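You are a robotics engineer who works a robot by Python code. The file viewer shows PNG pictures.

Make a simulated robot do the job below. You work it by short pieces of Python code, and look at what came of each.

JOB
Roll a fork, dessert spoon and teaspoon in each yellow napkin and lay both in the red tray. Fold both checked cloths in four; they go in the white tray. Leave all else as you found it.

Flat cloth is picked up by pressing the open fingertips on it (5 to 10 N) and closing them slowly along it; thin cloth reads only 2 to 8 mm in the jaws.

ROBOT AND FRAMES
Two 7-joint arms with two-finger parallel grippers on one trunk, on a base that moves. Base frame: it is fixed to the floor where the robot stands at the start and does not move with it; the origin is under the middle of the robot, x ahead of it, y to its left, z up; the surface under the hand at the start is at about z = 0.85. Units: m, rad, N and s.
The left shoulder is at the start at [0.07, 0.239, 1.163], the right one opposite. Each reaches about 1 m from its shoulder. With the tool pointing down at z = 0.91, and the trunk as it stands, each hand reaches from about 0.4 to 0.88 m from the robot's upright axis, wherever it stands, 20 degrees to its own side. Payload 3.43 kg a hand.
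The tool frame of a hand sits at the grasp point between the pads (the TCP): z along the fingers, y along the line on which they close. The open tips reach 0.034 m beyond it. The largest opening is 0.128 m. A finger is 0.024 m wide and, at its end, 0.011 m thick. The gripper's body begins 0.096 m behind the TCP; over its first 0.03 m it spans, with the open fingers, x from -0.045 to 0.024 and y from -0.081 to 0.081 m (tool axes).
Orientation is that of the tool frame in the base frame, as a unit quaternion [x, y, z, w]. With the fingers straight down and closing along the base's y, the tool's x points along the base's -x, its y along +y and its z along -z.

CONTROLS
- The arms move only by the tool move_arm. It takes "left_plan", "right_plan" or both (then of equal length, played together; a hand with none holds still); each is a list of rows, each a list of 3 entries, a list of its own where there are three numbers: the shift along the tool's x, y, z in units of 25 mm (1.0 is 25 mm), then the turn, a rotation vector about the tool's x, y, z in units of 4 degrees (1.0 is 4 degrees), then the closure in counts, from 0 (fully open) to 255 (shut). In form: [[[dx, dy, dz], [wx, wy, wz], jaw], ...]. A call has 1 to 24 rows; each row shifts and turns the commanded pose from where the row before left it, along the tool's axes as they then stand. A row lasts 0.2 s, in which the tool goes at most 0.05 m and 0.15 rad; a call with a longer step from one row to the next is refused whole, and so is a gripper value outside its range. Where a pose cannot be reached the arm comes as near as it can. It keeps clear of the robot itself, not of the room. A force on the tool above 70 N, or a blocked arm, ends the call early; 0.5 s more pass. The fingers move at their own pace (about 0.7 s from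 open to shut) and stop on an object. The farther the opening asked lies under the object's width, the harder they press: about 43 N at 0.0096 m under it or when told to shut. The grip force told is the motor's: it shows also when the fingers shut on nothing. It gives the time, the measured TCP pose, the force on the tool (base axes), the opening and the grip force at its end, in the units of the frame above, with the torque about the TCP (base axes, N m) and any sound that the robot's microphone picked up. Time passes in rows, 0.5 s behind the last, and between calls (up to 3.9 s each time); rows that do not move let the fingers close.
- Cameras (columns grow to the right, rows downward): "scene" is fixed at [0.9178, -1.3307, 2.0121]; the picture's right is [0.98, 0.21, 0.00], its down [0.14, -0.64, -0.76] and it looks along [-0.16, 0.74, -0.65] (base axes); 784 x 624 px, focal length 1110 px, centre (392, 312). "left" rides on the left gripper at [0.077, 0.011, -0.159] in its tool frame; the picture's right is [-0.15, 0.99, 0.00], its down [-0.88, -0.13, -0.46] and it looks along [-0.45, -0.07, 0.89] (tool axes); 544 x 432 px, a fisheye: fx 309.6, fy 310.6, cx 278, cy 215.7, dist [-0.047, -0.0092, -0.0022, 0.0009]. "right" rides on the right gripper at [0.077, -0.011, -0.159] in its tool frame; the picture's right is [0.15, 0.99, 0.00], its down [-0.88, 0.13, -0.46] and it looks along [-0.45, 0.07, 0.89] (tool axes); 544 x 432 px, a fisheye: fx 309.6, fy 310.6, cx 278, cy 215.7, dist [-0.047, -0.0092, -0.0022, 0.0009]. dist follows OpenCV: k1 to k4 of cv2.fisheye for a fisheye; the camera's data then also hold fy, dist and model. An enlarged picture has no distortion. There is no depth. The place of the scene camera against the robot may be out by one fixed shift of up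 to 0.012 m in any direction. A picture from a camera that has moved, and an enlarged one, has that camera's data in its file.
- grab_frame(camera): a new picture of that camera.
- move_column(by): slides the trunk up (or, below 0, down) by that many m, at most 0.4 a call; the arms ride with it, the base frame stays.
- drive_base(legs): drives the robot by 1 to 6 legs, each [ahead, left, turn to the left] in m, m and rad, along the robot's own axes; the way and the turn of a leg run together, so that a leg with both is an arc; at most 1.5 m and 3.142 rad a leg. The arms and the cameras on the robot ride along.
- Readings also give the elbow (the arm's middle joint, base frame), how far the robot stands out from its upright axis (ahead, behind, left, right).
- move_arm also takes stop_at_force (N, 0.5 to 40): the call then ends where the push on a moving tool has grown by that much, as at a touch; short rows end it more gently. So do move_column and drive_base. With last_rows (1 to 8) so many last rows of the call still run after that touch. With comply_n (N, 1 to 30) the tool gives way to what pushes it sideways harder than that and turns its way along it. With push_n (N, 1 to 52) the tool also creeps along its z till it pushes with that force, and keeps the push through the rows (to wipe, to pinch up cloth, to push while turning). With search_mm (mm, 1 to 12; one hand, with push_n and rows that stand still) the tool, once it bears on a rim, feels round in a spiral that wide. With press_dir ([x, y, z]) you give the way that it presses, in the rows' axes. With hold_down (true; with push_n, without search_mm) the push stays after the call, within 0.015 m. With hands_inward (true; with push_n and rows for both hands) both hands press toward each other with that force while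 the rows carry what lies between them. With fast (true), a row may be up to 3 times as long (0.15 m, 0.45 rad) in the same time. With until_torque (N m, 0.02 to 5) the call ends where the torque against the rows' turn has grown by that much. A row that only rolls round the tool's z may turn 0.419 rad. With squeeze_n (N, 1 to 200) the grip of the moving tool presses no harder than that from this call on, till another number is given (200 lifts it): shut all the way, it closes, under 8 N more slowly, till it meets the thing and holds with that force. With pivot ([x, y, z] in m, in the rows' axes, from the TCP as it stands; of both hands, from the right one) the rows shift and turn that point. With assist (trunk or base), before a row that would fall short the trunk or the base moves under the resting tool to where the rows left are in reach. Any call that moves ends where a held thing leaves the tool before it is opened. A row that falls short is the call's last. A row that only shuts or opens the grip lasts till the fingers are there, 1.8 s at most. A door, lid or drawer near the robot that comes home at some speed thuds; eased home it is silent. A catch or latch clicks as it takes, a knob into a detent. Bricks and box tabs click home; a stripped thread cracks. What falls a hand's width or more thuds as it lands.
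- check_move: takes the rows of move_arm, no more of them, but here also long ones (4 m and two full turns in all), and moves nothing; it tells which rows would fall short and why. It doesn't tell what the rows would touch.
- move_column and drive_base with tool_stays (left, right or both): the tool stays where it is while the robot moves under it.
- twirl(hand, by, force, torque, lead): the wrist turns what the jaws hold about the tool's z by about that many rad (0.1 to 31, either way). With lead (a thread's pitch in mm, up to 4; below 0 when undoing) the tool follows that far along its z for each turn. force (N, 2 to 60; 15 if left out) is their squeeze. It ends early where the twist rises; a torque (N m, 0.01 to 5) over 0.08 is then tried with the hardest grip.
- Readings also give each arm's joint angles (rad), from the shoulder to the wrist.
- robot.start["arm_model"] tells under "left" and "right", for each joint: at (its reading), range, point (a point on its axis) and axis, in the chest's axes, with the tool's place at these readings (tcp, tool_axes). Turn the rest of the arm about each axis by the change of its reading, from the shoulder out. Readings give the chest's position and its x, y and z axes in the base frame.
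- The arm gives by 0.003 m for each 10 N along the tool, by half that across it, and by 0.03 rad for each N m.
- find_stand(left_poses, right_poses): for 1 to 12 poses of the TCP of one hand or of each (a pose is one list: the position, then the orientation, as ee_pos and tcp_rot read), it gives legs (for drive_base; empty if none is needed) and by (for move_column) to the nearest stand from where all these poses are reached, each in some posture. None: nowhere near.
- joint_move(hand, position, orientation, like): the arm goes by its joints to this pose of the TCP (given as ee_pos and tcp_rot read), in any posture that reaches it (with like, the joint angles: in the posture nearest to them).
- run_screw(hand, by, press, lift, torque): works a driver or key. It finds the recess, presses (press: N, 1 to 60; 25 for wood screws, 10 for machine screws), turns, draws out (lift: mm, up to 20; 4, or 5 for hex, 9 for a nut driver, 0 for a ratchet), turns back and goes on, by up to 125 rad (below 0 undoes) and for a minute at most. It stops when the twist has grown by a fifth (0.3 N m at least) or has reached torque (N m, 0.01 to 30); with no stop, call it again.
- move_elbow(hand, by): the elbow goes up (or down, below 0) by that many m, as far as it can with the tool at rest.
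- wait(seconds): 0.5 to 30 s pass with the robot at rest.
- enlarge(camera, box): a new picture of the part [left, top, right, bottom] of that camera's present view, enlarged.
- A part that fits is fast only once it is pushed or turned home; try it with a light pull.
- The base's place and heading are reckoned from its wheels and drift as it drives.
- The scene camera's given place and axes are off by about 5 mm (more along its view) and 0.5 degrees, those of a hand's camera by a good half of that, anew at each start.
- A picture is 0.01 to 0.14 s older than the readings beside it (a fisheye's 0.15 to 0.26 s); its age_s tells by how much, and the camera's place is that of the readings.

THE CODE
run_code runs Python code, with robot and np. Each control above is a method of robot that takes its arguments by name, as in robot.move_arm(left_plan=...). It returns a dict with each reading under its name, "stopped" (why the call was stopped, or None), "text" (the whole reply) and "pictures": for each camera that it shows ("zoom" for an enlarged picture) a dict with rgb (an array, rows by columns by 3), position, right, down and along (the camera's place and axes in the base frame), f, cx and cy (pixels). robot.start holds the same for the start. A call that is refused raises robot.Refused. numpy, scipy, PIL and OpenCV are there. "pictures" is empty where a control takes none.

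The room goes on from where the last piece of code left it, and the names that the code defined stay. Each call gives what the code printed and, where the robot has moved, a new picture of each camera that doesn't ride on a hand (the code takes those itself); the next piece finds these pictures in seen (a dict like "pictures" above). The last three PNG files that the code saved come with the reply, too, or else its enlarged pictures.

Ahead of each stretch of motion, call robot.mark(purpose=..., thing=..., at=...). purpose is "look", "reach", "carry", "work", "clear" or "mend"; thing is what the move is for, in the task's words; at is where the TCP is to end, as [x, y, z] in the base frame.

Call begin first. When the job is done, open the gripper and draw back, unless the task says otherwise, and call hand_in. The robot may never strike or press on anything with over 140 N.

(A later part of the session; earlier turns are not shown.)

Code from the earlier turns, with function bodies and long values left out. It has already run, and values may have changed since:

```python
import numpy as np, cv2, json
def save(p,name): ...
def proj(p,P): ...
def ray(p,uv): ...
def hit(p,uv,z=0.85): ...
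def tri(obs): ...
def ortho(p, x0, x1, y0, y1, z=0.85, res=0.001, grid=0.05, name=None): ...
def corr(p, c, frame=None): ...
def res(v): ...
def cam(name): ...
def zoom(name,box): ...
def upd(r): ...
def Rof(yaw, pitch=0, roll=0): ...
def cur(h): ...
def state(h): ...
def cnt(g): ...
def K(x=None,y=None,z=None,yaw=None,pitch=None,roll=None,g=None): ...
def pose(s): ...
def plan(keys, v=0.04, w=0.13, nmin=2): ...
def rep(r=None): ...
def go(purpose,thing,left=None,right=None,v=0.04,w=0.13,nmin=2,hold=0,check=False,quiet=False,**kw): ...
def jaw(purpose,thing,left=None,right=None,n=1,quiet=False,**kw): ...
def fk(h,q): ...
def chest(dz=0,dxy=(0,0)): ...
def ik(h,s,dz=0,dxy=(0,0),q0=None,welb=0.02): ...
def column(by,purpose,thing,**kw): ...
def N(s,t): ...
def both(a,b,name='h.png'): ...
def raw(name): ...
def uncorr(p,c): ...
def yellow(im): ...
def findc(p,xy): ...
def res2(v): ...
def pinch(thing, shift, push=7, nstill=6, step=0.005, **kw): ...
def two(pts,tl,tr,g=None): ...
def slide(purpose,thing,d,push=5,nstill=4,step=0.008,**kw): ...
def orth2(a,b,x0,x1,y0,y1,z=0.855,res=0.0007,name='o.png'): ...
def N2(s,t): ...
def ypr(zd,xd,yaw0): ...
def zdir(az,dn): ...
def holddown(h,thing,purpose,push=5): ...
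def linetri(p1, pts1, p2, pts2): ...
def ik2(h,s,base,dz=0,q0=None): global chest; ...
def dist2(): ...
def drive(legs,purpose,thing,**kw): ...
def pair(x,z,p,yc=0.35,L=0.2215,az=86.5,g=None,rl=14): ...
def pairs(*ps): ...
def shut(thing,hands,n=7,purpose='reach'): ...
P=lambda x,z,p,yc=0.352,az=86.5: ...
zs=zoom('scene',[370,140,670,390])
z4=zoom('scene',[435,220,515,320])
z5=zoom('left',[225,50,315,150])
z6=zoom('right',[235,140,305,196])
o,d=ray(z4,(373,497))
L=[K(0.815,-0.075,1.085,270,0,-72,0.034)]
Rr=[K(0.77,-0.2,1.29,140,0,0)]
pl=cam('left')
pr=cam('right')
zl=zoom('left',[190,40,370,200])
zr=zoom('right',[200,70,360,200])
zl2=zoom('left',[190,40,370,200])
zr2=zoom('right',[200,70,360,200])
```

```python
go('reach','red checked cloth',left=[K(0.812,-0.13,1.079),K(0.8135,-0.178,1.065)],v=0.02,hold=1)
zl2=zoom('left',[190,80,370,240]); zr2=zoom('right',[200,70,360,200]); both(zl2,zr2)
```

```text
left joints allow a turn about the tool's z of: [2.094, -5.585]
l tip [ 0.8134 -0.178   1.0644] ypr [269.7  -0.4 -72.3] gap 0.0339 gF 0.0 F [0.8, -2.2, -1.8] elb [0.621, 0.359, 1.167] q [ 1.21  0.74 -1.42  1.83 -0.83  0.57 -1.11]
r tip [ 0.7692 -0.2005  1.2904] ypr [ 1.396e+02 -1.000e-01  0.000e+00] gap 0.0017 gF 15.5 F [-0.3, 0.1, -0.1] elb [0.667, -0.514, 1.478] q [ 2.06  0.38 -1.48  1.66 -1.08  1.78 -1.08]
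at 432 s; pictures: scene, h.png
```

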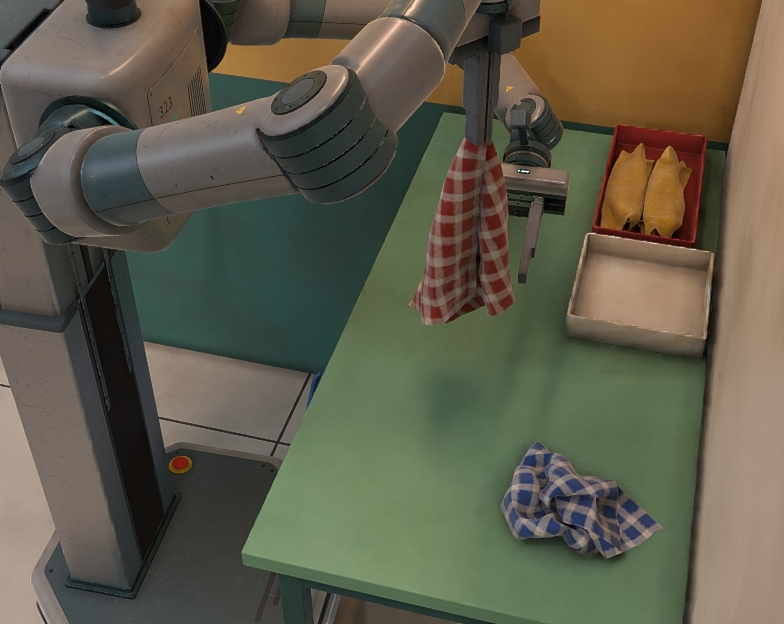

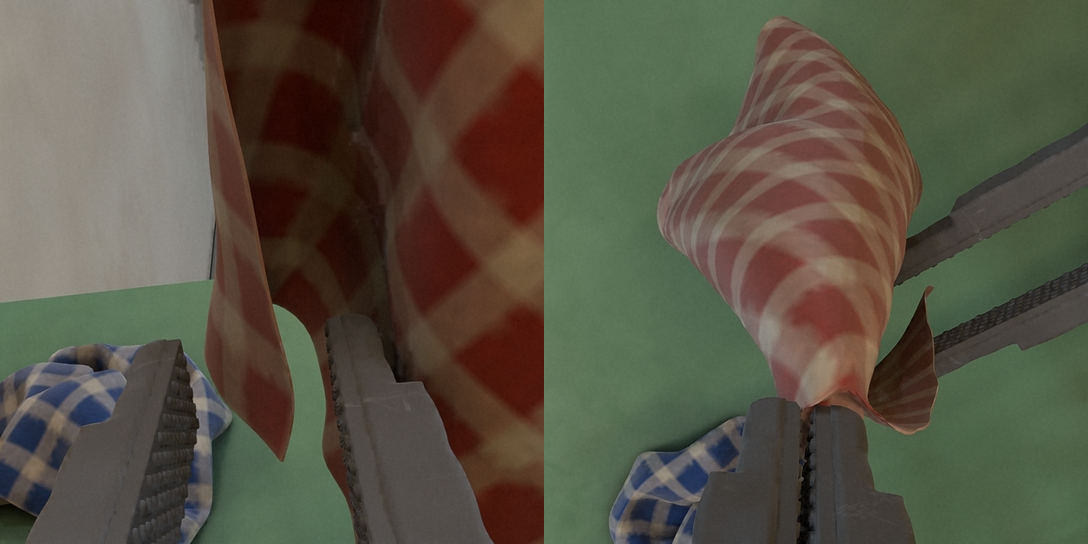

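```python
shut('red checked cloth',['left'],n=4)
L=[K(0.825,-0.10,1.105,270,0,-55),K(0.845,-0.03,1.145,270,0,-32),K(0.86,0.0,1.16,270,0,-12)]
Rr=[K(0.80,-0.22,1.285,125,0,4),K(0.837,-0.225,1.235,105,0,8),K(0.86,-0.224,1.16,90,0,12)]
go('work','red checked cloth',left=L,right=Rr,check=True)
go('work','red checked cloth',left=L,right=Rr,v=0.03,w=0.11,hold=2)
pl=cam('left'); pr=cam('right'); both(pl,pr)
```

```text
left joints allow a turn about the tool's z of: [2.094, -5.585]
l tip [ 0.8136 -0.1785  1.0645] ypr [269.2  -1.1 -72.6] gap 0.0018 gF 43.2 F [0.8, -2.3, -1.6] elb [0.621, 0.3581, 1.166] q [ 1.21  0.74 -1.42  1.83 -0.83  0.57 -1.11]
r tip [ 0.7694 -0.2006  1.2904] ypr [ 1.396e+02 -1.000e-01  0.000e+00] gap 0.0017 gF 16.1 F [-0.3, 0.0, -0.1] elb [0.667, -0.514, 1.478] q [ 2.06  0.38 -1.48  1.66 -1.08  1.78 -1.08]
10 rows; every row is in reach
left joints allow a turn about the tool's z of: [2.443, -4.014] | right joints allow a turn about the tool's z of: [4.014, -2.618]
l tip [8.5900e-01 4.0000e-04 1.1607e+00] ypr [ 2.698e+02  1.000e-01 -1.140e+01] gap 0.0018 gF 43.0 F [0.0, -0.6, -0.1] elb [0.643, 0.319, 1.42] q [ 1.97  0.63 -1.79  1.66 -1.14  1.4  -0.59]
r tip [ 0.8604 -0.2238  1.1601] ypr [90.4 -0.2 12. ] gap 0.0017 gF 15.4 F [0.0, 0.2, 1.6] elb [0.679, -0.568, 1.396] q [ 1.87  0.52 -1.64  1.63 -1.22  1.45 -0.46]
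at 438 s; pictures: scene, h.png
```

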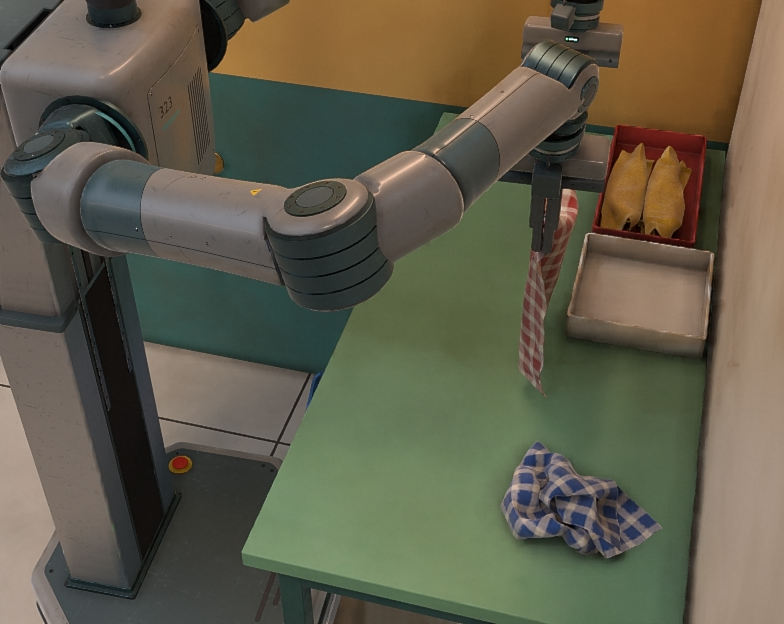

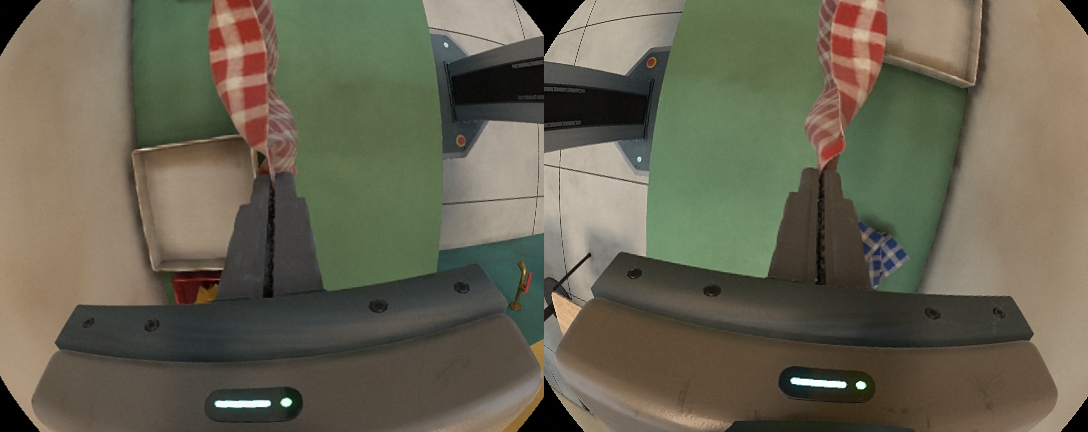

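```python
L=[K(0.89,0.004,1.13,268,3,-12),K(0.86,0.006,1.09,267,5,-12),K(0.77,0.010,1.00,267,5,-11),K(0.69,0.014,0.93,267,2,-10),K(0.635,0.017,0.905,267,0,-9)]
Rr=[K(0.88,-0.231,1.13,88,3,12),K(0.848,-0.229,1.09,87,5,12),K(0.758,-0.225,1.00,87,5,11),K(0.678,-0.221,0.93,87,2,10),K(0.623,-0.218,0.905,87,0,9)]
go('work','red checked cloth',left=L,right=Rr,check=True,v=0.025)
go('work','red checked cloth',left=L,right=Rr,v=0.025)
pl=cam('left'); pr=cam('right'); both(pl,pr)
orth2(pl,pr,0.56,0.96,-0.3,0.1,0.853,0.00075)
```

```text
17 rows; every row is in reach
left joints allow a turn about the tool's z of: [3.142, -2.967] | right joints allow a turn about the tool's z of: [2.793, -3.84]
l tip [0.6356 0.0155 0.9057] ypr [ 2.673e+02 -1.000e-01 -9.400e+00] gap 0.0018 gF 43.1 F [0.1, -0.3, 0.1] elb [0.627, 0.375, 1.294] q [ 1.67  0.78 -2.07  2.41 -1.88  1.07  0.05]
r tip [ 0.6229 -0.216   0.9031] ypr [86.8 -0.1  9.1] gap 0.0017 gF 15.8 F [0.1, -0.6, 1.0] elb [0.69, -0.579, 1.256] q [ 1.54  0.54 -1.92  2.38 -1.91  1.19  0.39]
at 442 s; pictures: scene, h.png, o.png
```

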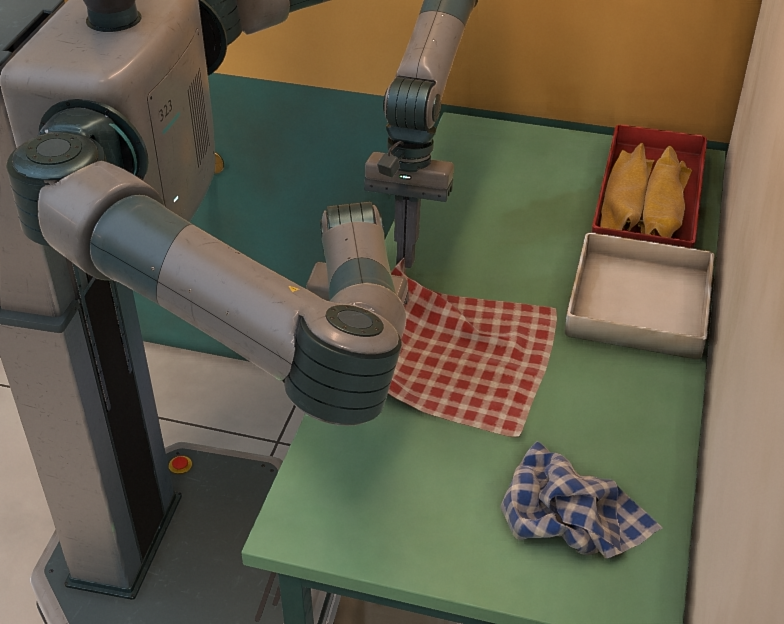

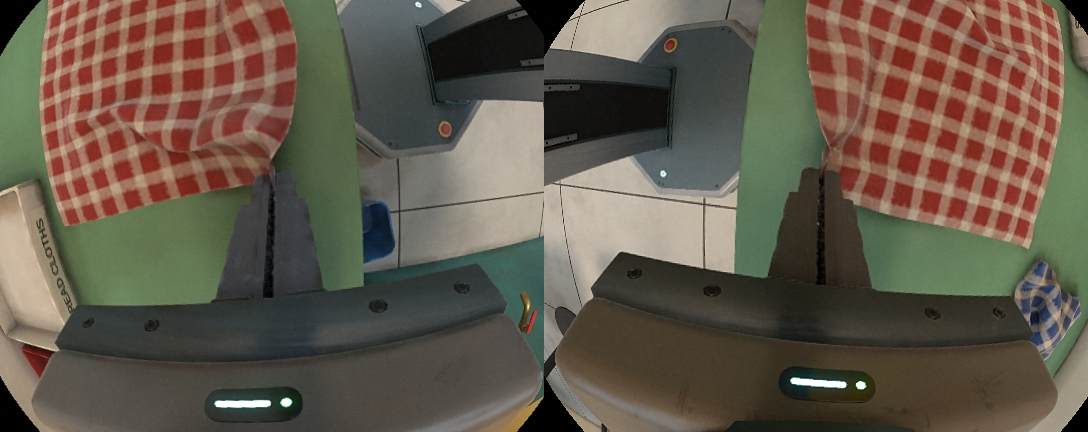

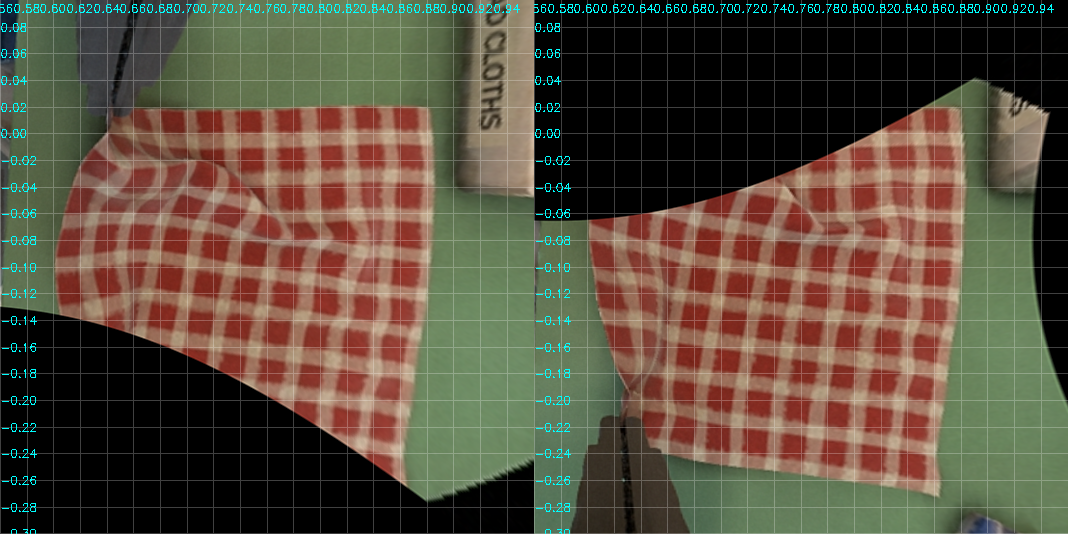

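```python
go('work','red checked cloth',left=[K(0.634,0.034,0.905,265,0,-9)],right=[K(0.617,-0.219,0.903,85,0,9)],v=0.008,hold=2)
pl=cam('left'); pr=cam('right'); both(pl,pr)
orth2(pl,pr,0.56,0.96,-0.3,0.1,0.853,0.00075)
```

```text
left joints allow a turn about the tool's z of: [3.142, -3.142] | right joints allow a turn about the tool's z of: [2.793, -3.84]
l tip [0.6337 0.0334 0.905 ] ypr [ 2.652e+02  1.000e-01 -8.900e+00] gap 0.0018 gF 42.8 F [0.2, -0.6, 0.3] elb [0.613, 0.39, 1.295] q [ 1.68  0.83 -2.09  2.42 -1.88  1.08 -0.03]
r tip [ 0.6175 -0.2192  0.9034] ypr [85.3  0.1  9.1] gap 0.0017 gF 16.0 F [-0.1, 0.3, 1.1] elb [0.6889, -0.582, 1.254] q [ 1.54  0.55 -1.92  2.4  -1.92  1.2   0.43]
at 444 s; pictures: scene, h.png, o.png
```

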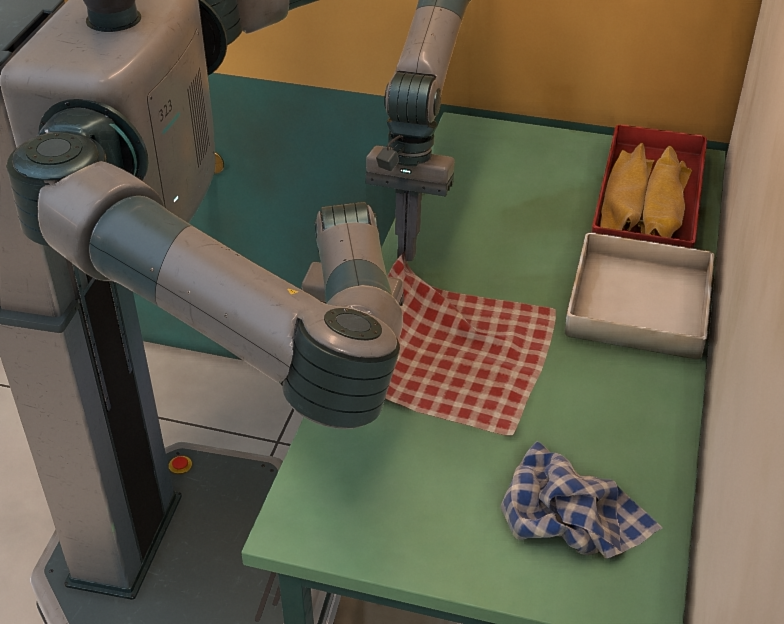

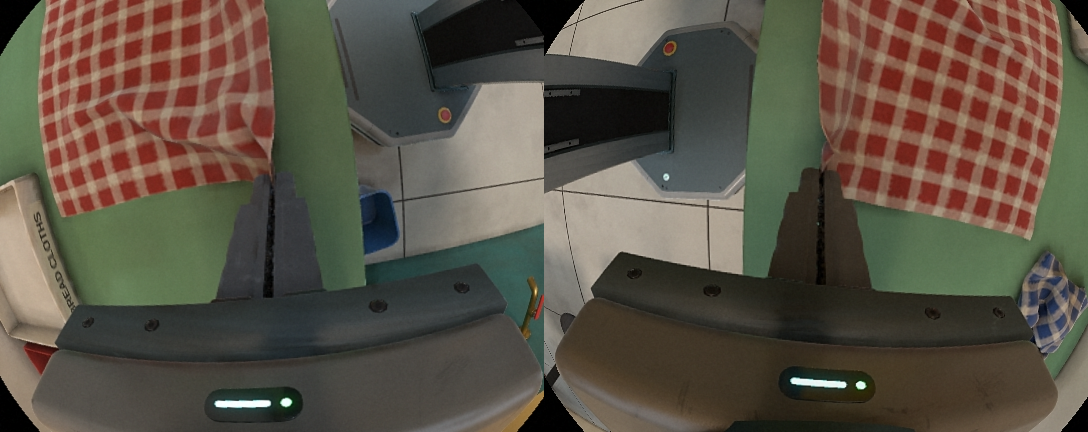

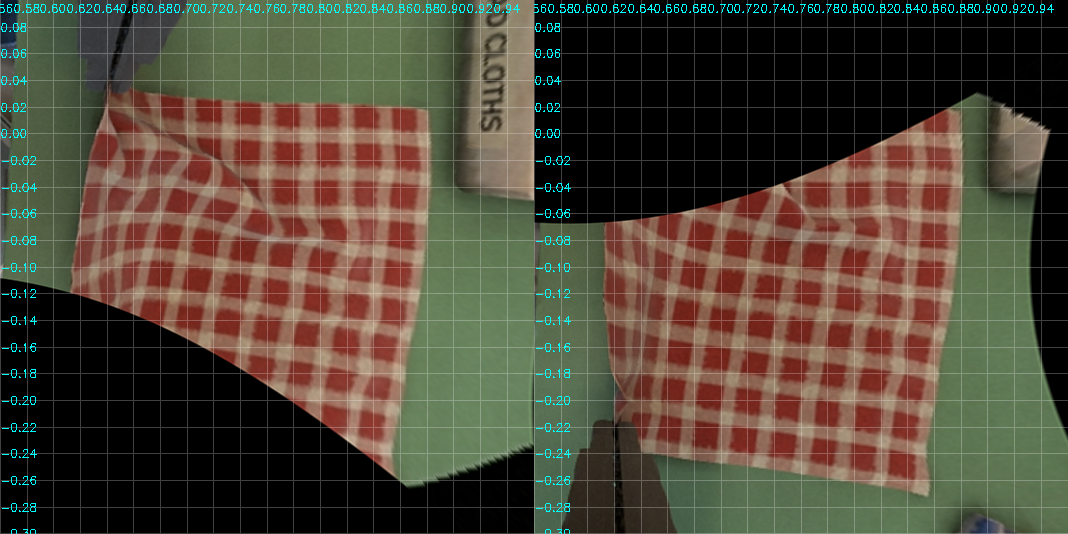

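```python
zs=zoom('scene',[375,255,575,445]); save(zs,'z1.png')
zl=zoom('left',[40,40,300,246]); zr=zoom('right',[230,90,350,186]); both(zl,zr)
print(hit(pl,(61,217),0.852),hit(pr,(1032-544,239),0.852))
```

```text
[0.88221468 0.01806724 0.852     ] [ 0.85949253 -0.27104684  0.852     ]
at 444 s; pictures: z1.png, h.png
```

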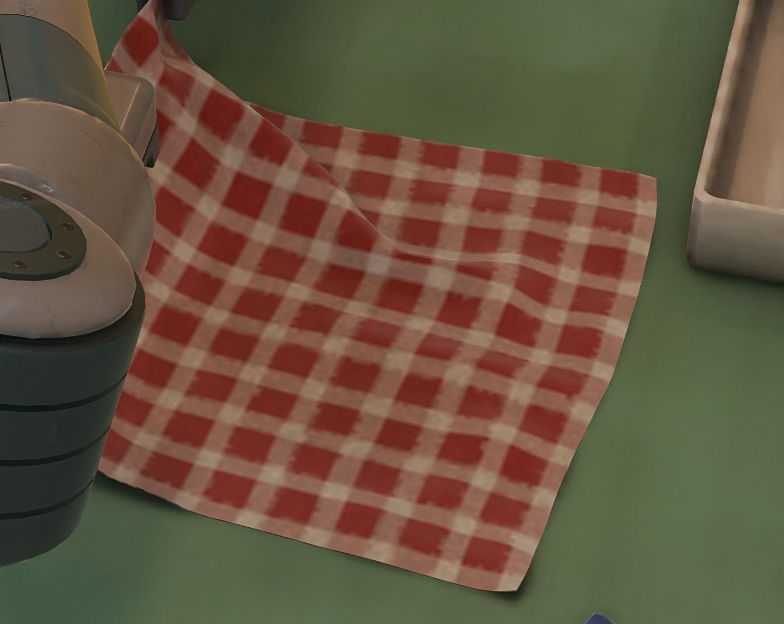

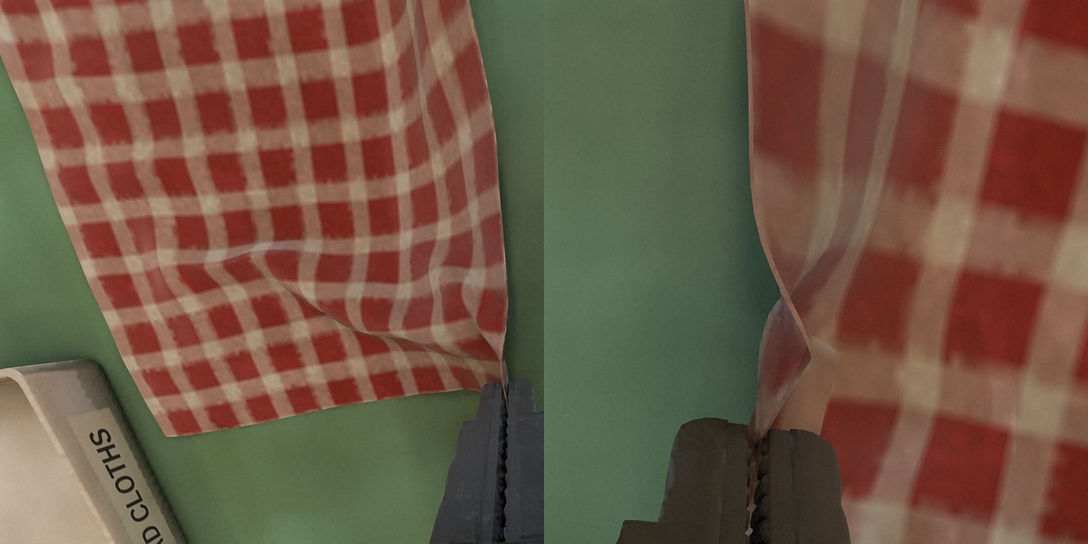

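```python
u=np.array([0.997,-0.078]); vv=np.array([0.078,0.997]); FL=np.array([0.882,0.018])
def foldkeys(lst,FL,u,vv,sep,inl=0.017,yaw=265.5):
    L=[];R=[]
    for s,z,p,rl in lst:
        a=FL+u*s-vv*inl; b=a-vv*sep
        L.append(K(a[0],a[1],z,yaw,p,-rl)); R.append(K(b[0],b[1],z,yaw-180,p,rl))
    return L,R
L,Rr=foldkeys([(-0.205,0.962,-3,9),(-0.14,0.985,-14,9),(-0.075,0.95,-26,9),(-0.042,0.895,-32,9)],FL,u,vv,0.2535)
go('work','red checked cloth',left=L,right=Rr,check=True,v=0.025)
go('work','red checked cloth',left=L,right=Rr,v=0.025)
pl=cam('left'); pr=cam('right'); both(pl,pr)
orth2(pl,pr,0.66,0.96,-0.3,0.06,0.853,0.0006)
```

```text
14 rows; every row is in reach
left joints allow a turn about the tool's z of: [2.094, -4.189] | right joints allow a turn about the tool's z of: [4.014, -2.269]
l tip [0.8385 0.0035 0.8947] ypr [265.4 -31.9  -8.6] gap 0.0017 gF 43.4 F [0.1, -0.8, -1.0] elb [0.712, 0.224, 1.241] q [ 1.51  0.38 -1.93  1.1  -0.98  1.55 -1.  ]
r tip [ 0.8184 -0.2499  0.8957] ypr [ 85.1 -31.6   8.8] gap 0.0017 gF 15.9 F [-1.0, 1.0, 1.5] elb [0.714, -0.512, 1.223] q [ 1.46  0.37 -1.8   1.2  -1.06  1.54 -0.68]
at 447 s; pictures: scene, h.png, o.png
```

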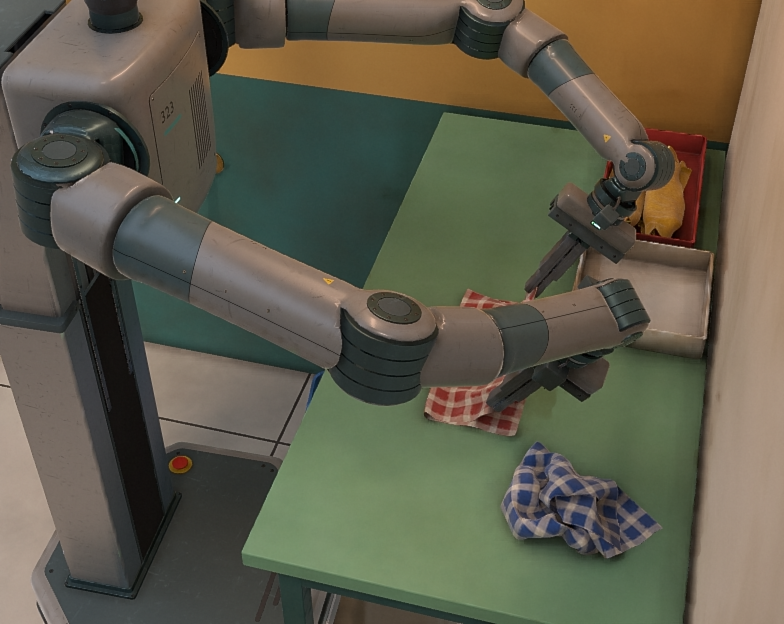

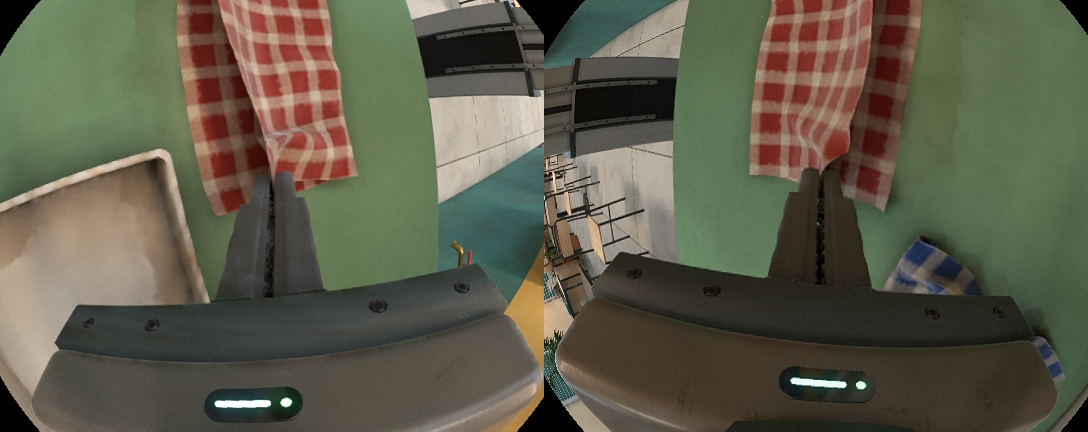

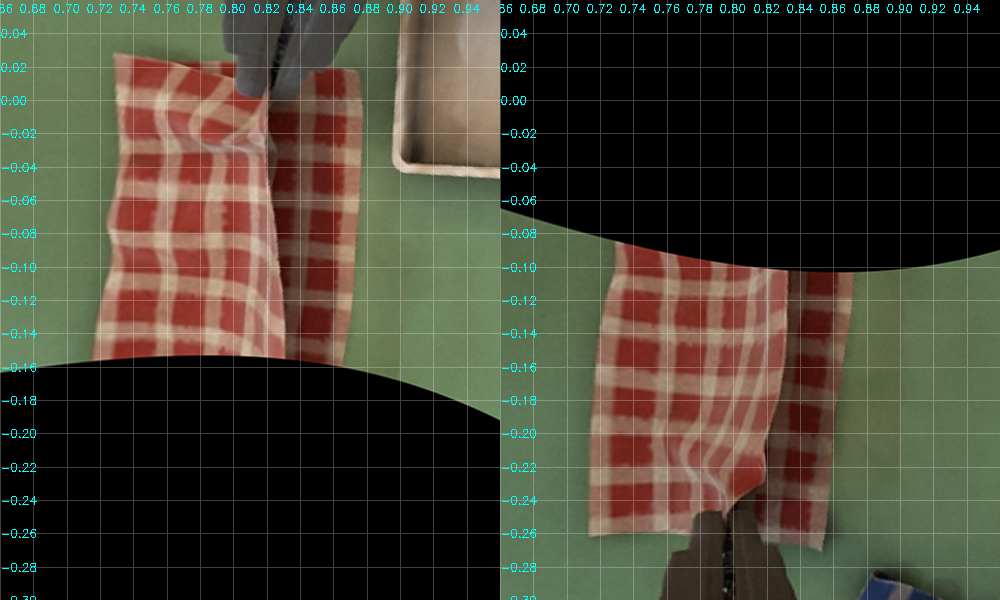

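```python
go('work','red checked cloth',left=[K(0.850,0.003,0.872,265.5,-35,-9)],right=[K(0.829,-0.2505,0.872,85.5,-35,9)],v=0.012)
pl=cam('left'); pr=cam('right'); both(pl,pr)
orth2(pl,pr,0.66,0.96,-0.3,0.06,0.857,0.0006)
```

```text
left joints allow a turn about the tool's z of: [1.92, -4.189] | right joints allow a turn about the tool's z of: [4.014, -2.269]
l tip [0.8499 0.0029 0.8722] ypr [265.4 -35.3  -9.2] gap 0.0017 gF 42.5 F [-0.1, -1.1, -0.9] elb [0.718, 0.192, 1.214] q [ 1.45  0.3  -1.92  0.9  -0.95  1.63 -1.09]
r tip [ 0.8293 -0.2507  0.8724] ypr [ 85.5 -35.2   9.3] gap 0.0017 gF 15.2 F [-1.3, 1.0, 1.1] elb [0.718, -0.484, 1.2] q [ 1.4   0.3  -1.8   1.02 -1.04  1.61 -0.78]
at 449 s; pictures: scene, h.png, o.png
```

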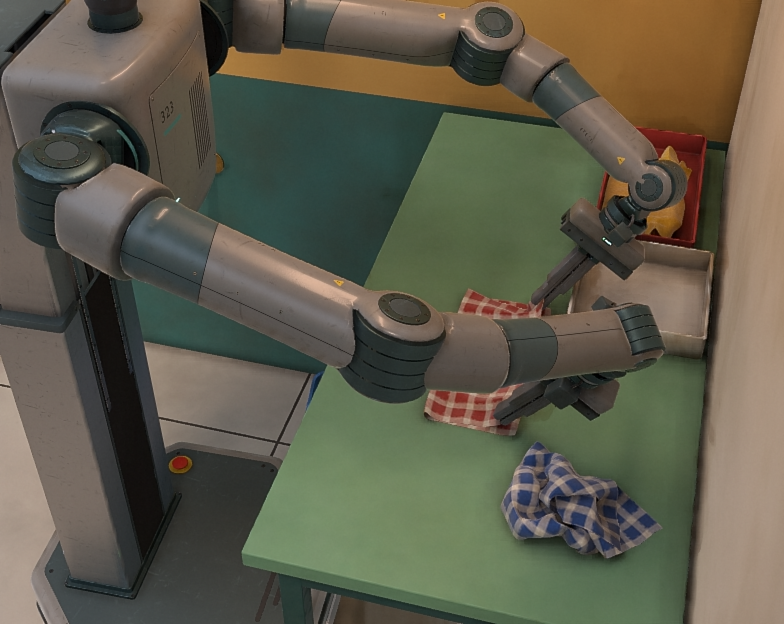

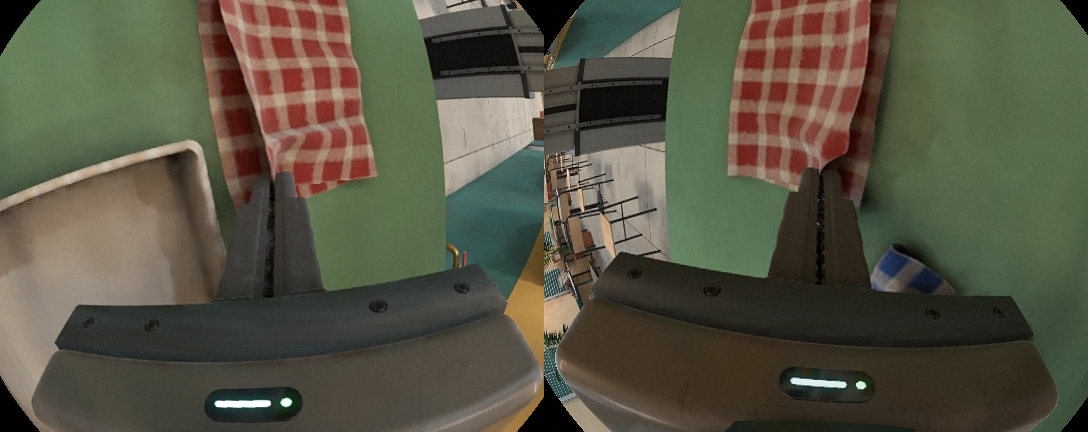

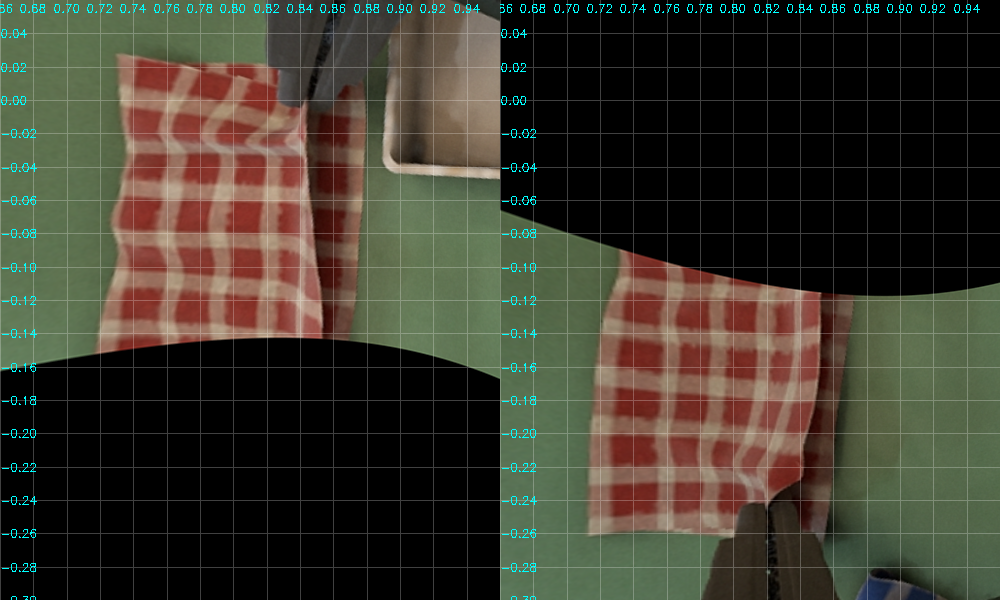

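```python
zl=zoom('left',[180,0,400,220]); zr=zoom('right',[170,0,390,220]); both(zl,zr)
zs=zoom('scene',[410,380,540,460]); save(zs,'z1.png')
zs2=zoom('scene',[450,270,570,340]); save(zs2,'z2.png')
```

```text
at 449 s; pictures: h.png, z1.png, z2.png
```

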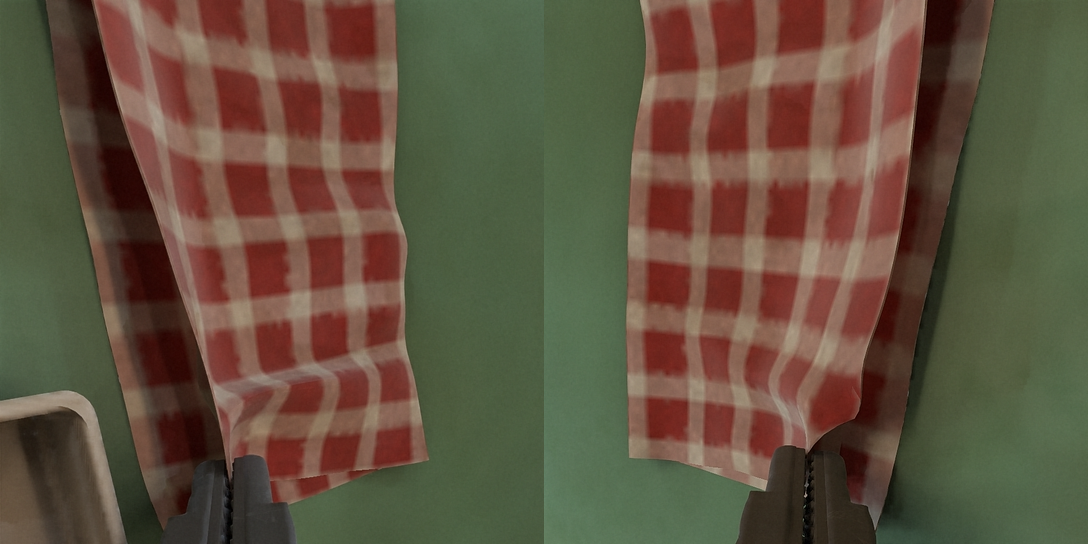

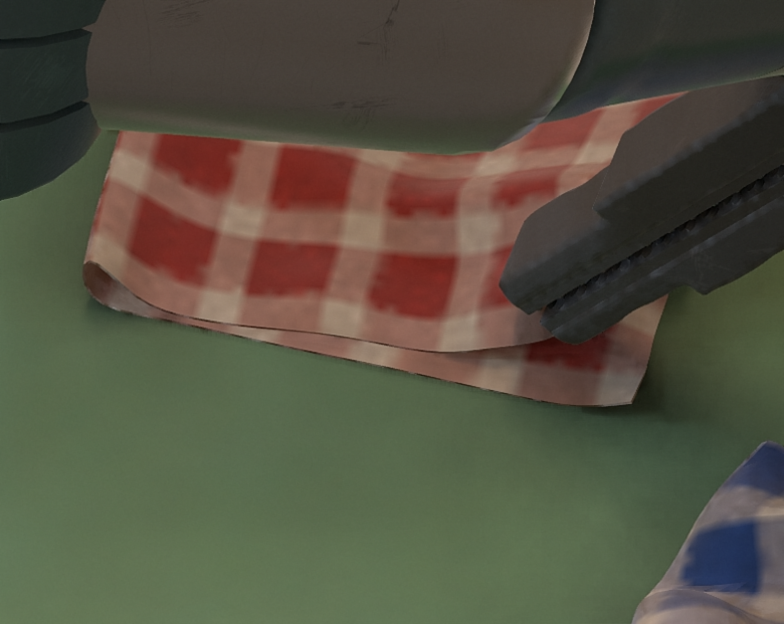

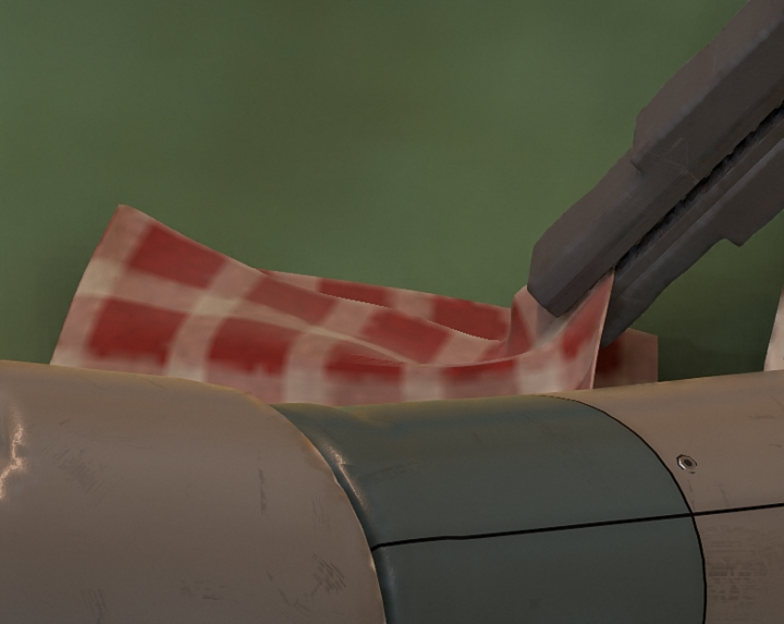

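```python
jaw('clear','red checked cloth',left=0.014,right=0.014,n=2,quiet=True)
L=[K(0.868,0.010,0.880,265.5,-35,-9,0.016),K(0.886,0.018,0.915,270,-30,-9,0.02),K(0.86,-0.01,0.985,295,-10,-6,0.028)]
Rr=[K(0.845,-0.266,0.872,85.5,-35,9,0.016),K(0.858,-0.28,0.912,82,-30,9,0.02),K(0.80,-0.25,0.985,55,-3,6,0.028)]
go('clear','red checked cloth',left=L,right=Rr,v=0.022)
pl=cam('left'); pr=cam('right'); both(pl,pr)
orth2(pl,pr,0.66,0.96,-0.3,0.06,0.857,0.0006)
```

```text
left joints allow a turn about the tool's z of: [2.793, -3.491] | right joints allow a turn about the tool's z of: [2.967, -3.316]
l tip [ 0.861  -0.011   0.9845] ypr [294.9 -10.1  -6. ] gap 0.0274 gF 0.0 F [-0.1, -0.3, -0.2] elb [0.692, 0.261, 1.357] q [ 1.81  0.47 -2.04  1.52 -1.12  1.25 -0.24]
r tip [ 0.7993 -0.2497  0.9845] ypr [55.3 -2.9  6.1] gap 0.0274 gF 0.1 F [0.9, -0.1, 1.4] elb [0.684, -0.581, 1.341] q [ 1.77  0.55 -1.9   1.87 -1.4   1.22  0.3 ]
at 452 s; pictures: scene, h.png, o.png
```

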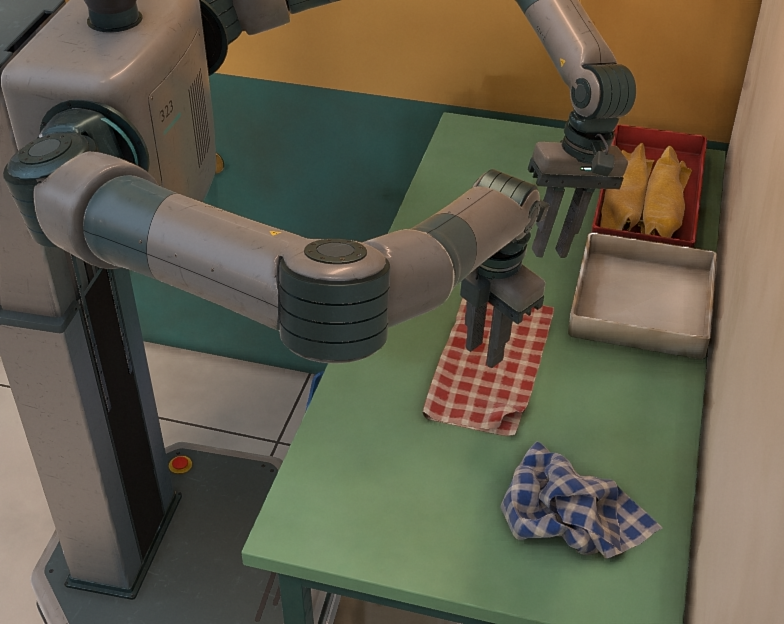

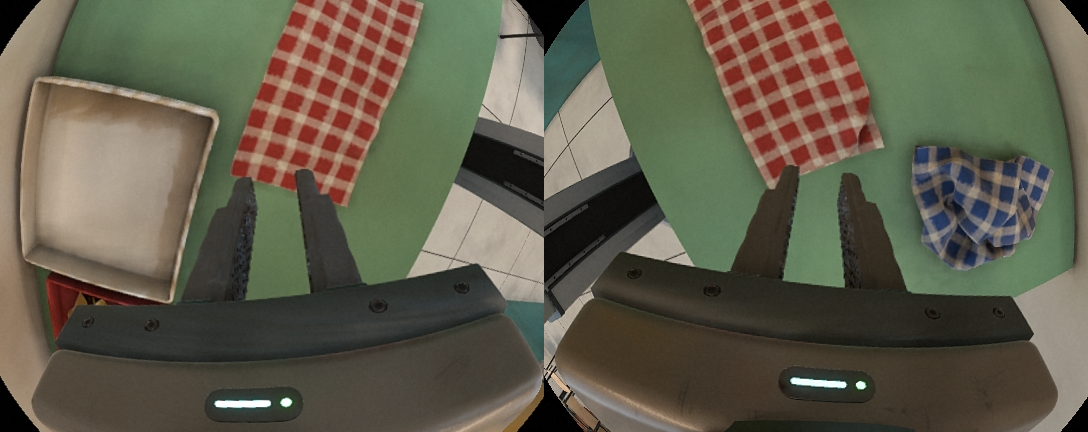

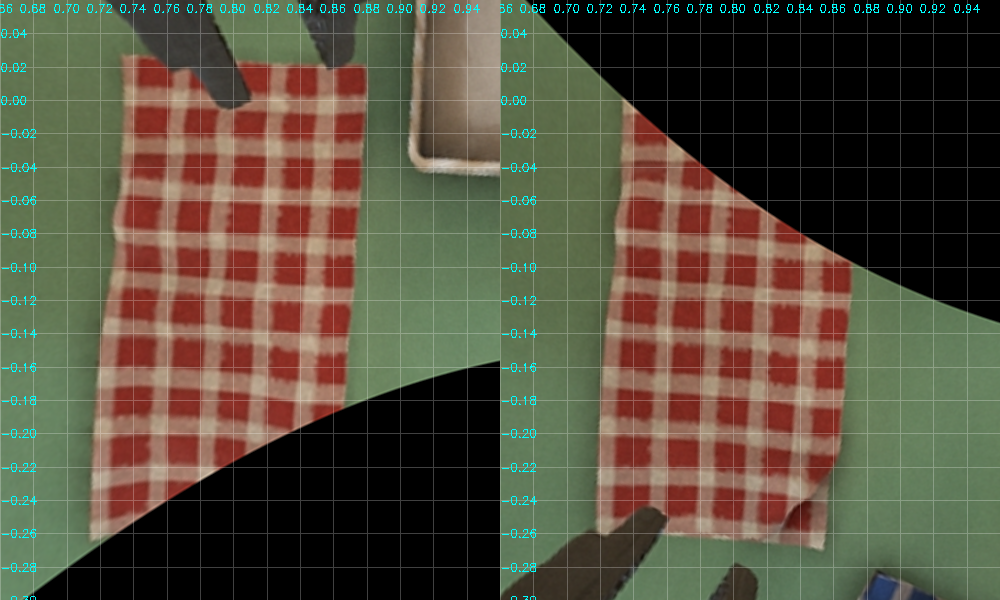

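```python
zr=zoom('right',[280,75,370,165]); save(zr,'z2.png')
zs=zoom('scene',[465,385,545,445]); save(zs,'z1.png')
ps=cam('scene')
for uv in [(571,317),(590,235),(717,252),(709,338)]: print(hit(ps,uv,0.894))
```

```text
[ 0.90845564 -0.04662897  0.894     ]
[0.92114902 0.1666655  0.894     ]
[1.12689648 0.16207846 0.894     ]
[ 1.11344493 -0.05274148  0.894     ]
at 452 s; pictures: z2.png, z1.png
```

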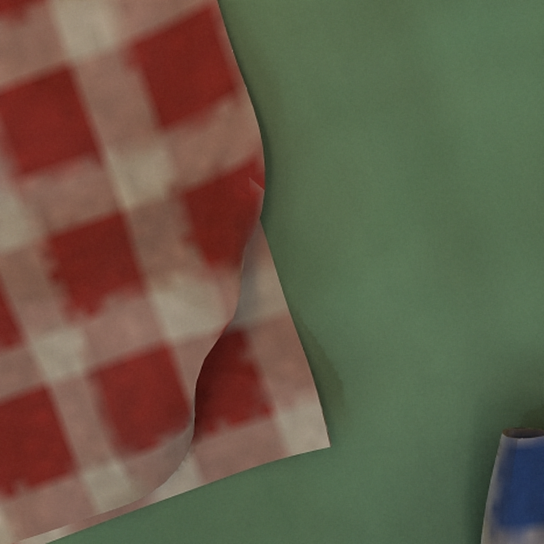

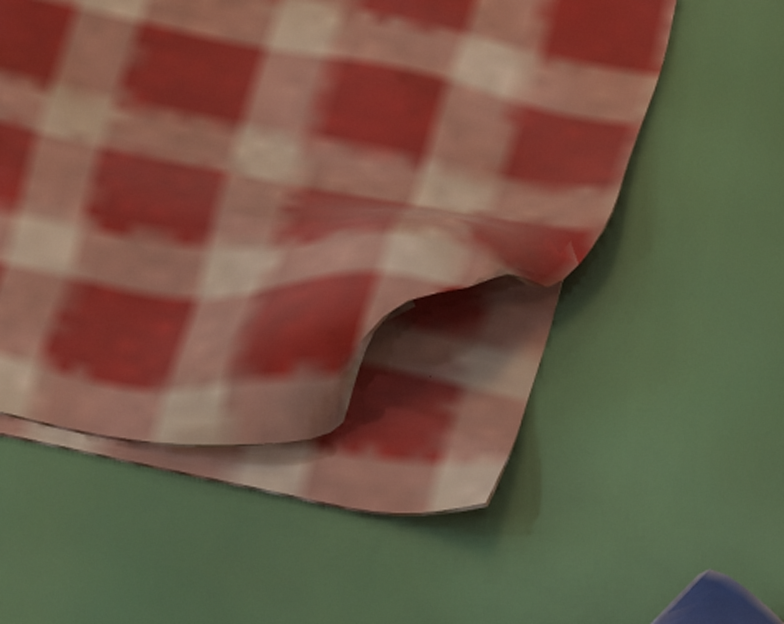

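```python
lipS=[(250,444),(310,440),(342,425),(350,375),(368,333),(410,303),(460,287),(510,274),(545,285),(580,265),(612,215)]
lipR=[(60,525),(150,495),(180,468),(192,430),(197,380),(207,355),(238,312),(243,270),(250,235),(262,215),(263,150),(245,90)]
print(linetri(zs,lipS,zr,lipR))
print(tri([(zs,(572,243)),(zr,(250,178))]))
print(tri([(zs,(488,506)),(zr,(330,446))]))
print(tri([(zs,(415,257)),(zr,(182,308))]), tri([(zs,(255,152)),(zr,(55,350))]), tri([(zs,(455,183)),(zr,(138,175))]))
```

```text
[[ 0.8182 -0.264   0.8555  0.1247]
 [ 0.8265 -0.2601  0.854   0.1236]
 [ 0.8305 -0.2553  0.853   0.1489]
 [ 0.8309 -0.2537  0.862   0.0337]
 [ 0.8327 -0.2502  0.8675  0.1904]
 [ 0.8379 -0.2431  0.8675  0.1538]
 [ 0.8446 -0.2389  0.868   0.1878]
 [ 0.8511 -0.2315  0.8645  0.5593]
 [ 0.8561 -0.2259  0.8575  0.7545]
 [ 0.8605 -0.2198  0.8565  0.2532]
 [ 0.8639 -0.2078  0.8555  0.0946]]
(array([ 0.85901441, -0.21683024,  0.85775852]), [np.float64(0.00010371606397612075), np.float64(0.00010371606397627758)])
(array([ 0.85362285, -0.27065692,  0.85721414]), [np.float64(0.0002531719991660024), np.float64(0.00025317199916615835)])
(array([ 0.83767849, -0.23219112,  0.86586423]), [np.float64(0.0004017852138051392), np.float64(0.00040178521380515017)]) (array([ 0.81320475, -0.22755952,  0.87777662]), [np.float64(0.0006763704554753608), np.float64(0.0006763704554750248)]) (array([ 0.84034001, -0.20690547,  0.85652135]), [np.float64(0.00014900190277881197), np.float64(0.00014900190277875492)])
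at 452 s; pictures: none, as the robot has not moved
```

```python
zd=zdir(140,50); xd=[np.cos(np.radians(50)),np.sin(np.radians(50)),0]
Y=ypr(zd,xd,50); print(Y)
ia=np.array([np.cos(np.radians(140)),np.sin(np.radians(140)),0]); n=ia*np.sin(np.radians(50))+[0,0,np.cos(np.radians(50))]
lip=np.array([0.841,-0.241,0.8625]); g=0.024
P0=lip-0.022*ia+[0,0,0.02]+g/2*n; P1=lip-0.006*ia+g/2*n
print(P0,P1,ik('right',[*P1,*Y]))
Rr=[K(0.85,-0.255,0.925,*(np.array(Y)*0.75+0.25*np.array([55,-3,6])),g),K(*P0,*Y,g),K(*P1,*Y,g)]
go('mend','red checked cloth',right=Rr,v=0.025)
pr=cam('right'); pl=cam('left'); both(pl,pr)
zs=zoom('scene',[465,385,565,460]); save(zs,'z1.png')
zr=zoom('right',[210,110,340,220]); save(zr,'z2.png')
```

```text
[np.float64(57.267592790387646), np.float64(-32.73240720961234), np.float64(24.404497337885648)]
[ 0.85081109 -0.24923248  0.89021345] [ 0.83855438 -0.23894788  0.87021345] (np.float64(0.0), array([ 1.37,  0.41, -1.77,  1.07, -0.91,  1.43, -0.36]), array([ 0.705, -0.527,  1.188]))
right joints allow a turn about the tool's z of: [3.665, -2.793]
l tip [ 0.86   -0.0103  0.9856] ypr [294.9 -10.1  -6. ] gap 0.0274 gF 0.1 F [-0.1, -0.1, -0.3] elb [0.691, 0.262, 1.358] q [ 1.81  0.47 -2.04  1.52 -1.12  1.25 -0.24]
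r tip [ 0.8394 -0.2392  0.8701] ypr [ 57.2 -32.6  24.1] gap 0.0244 gF 0.1 F [-0.5, 0.8, 2.0] elb [0.702, -0.53, 1.19] q [ 1.37  0.42 -1.75  1.09 -0.93  1.43 -0.34]
at 454 s; pictures: scene, h.png, z1.png, z2.png
```

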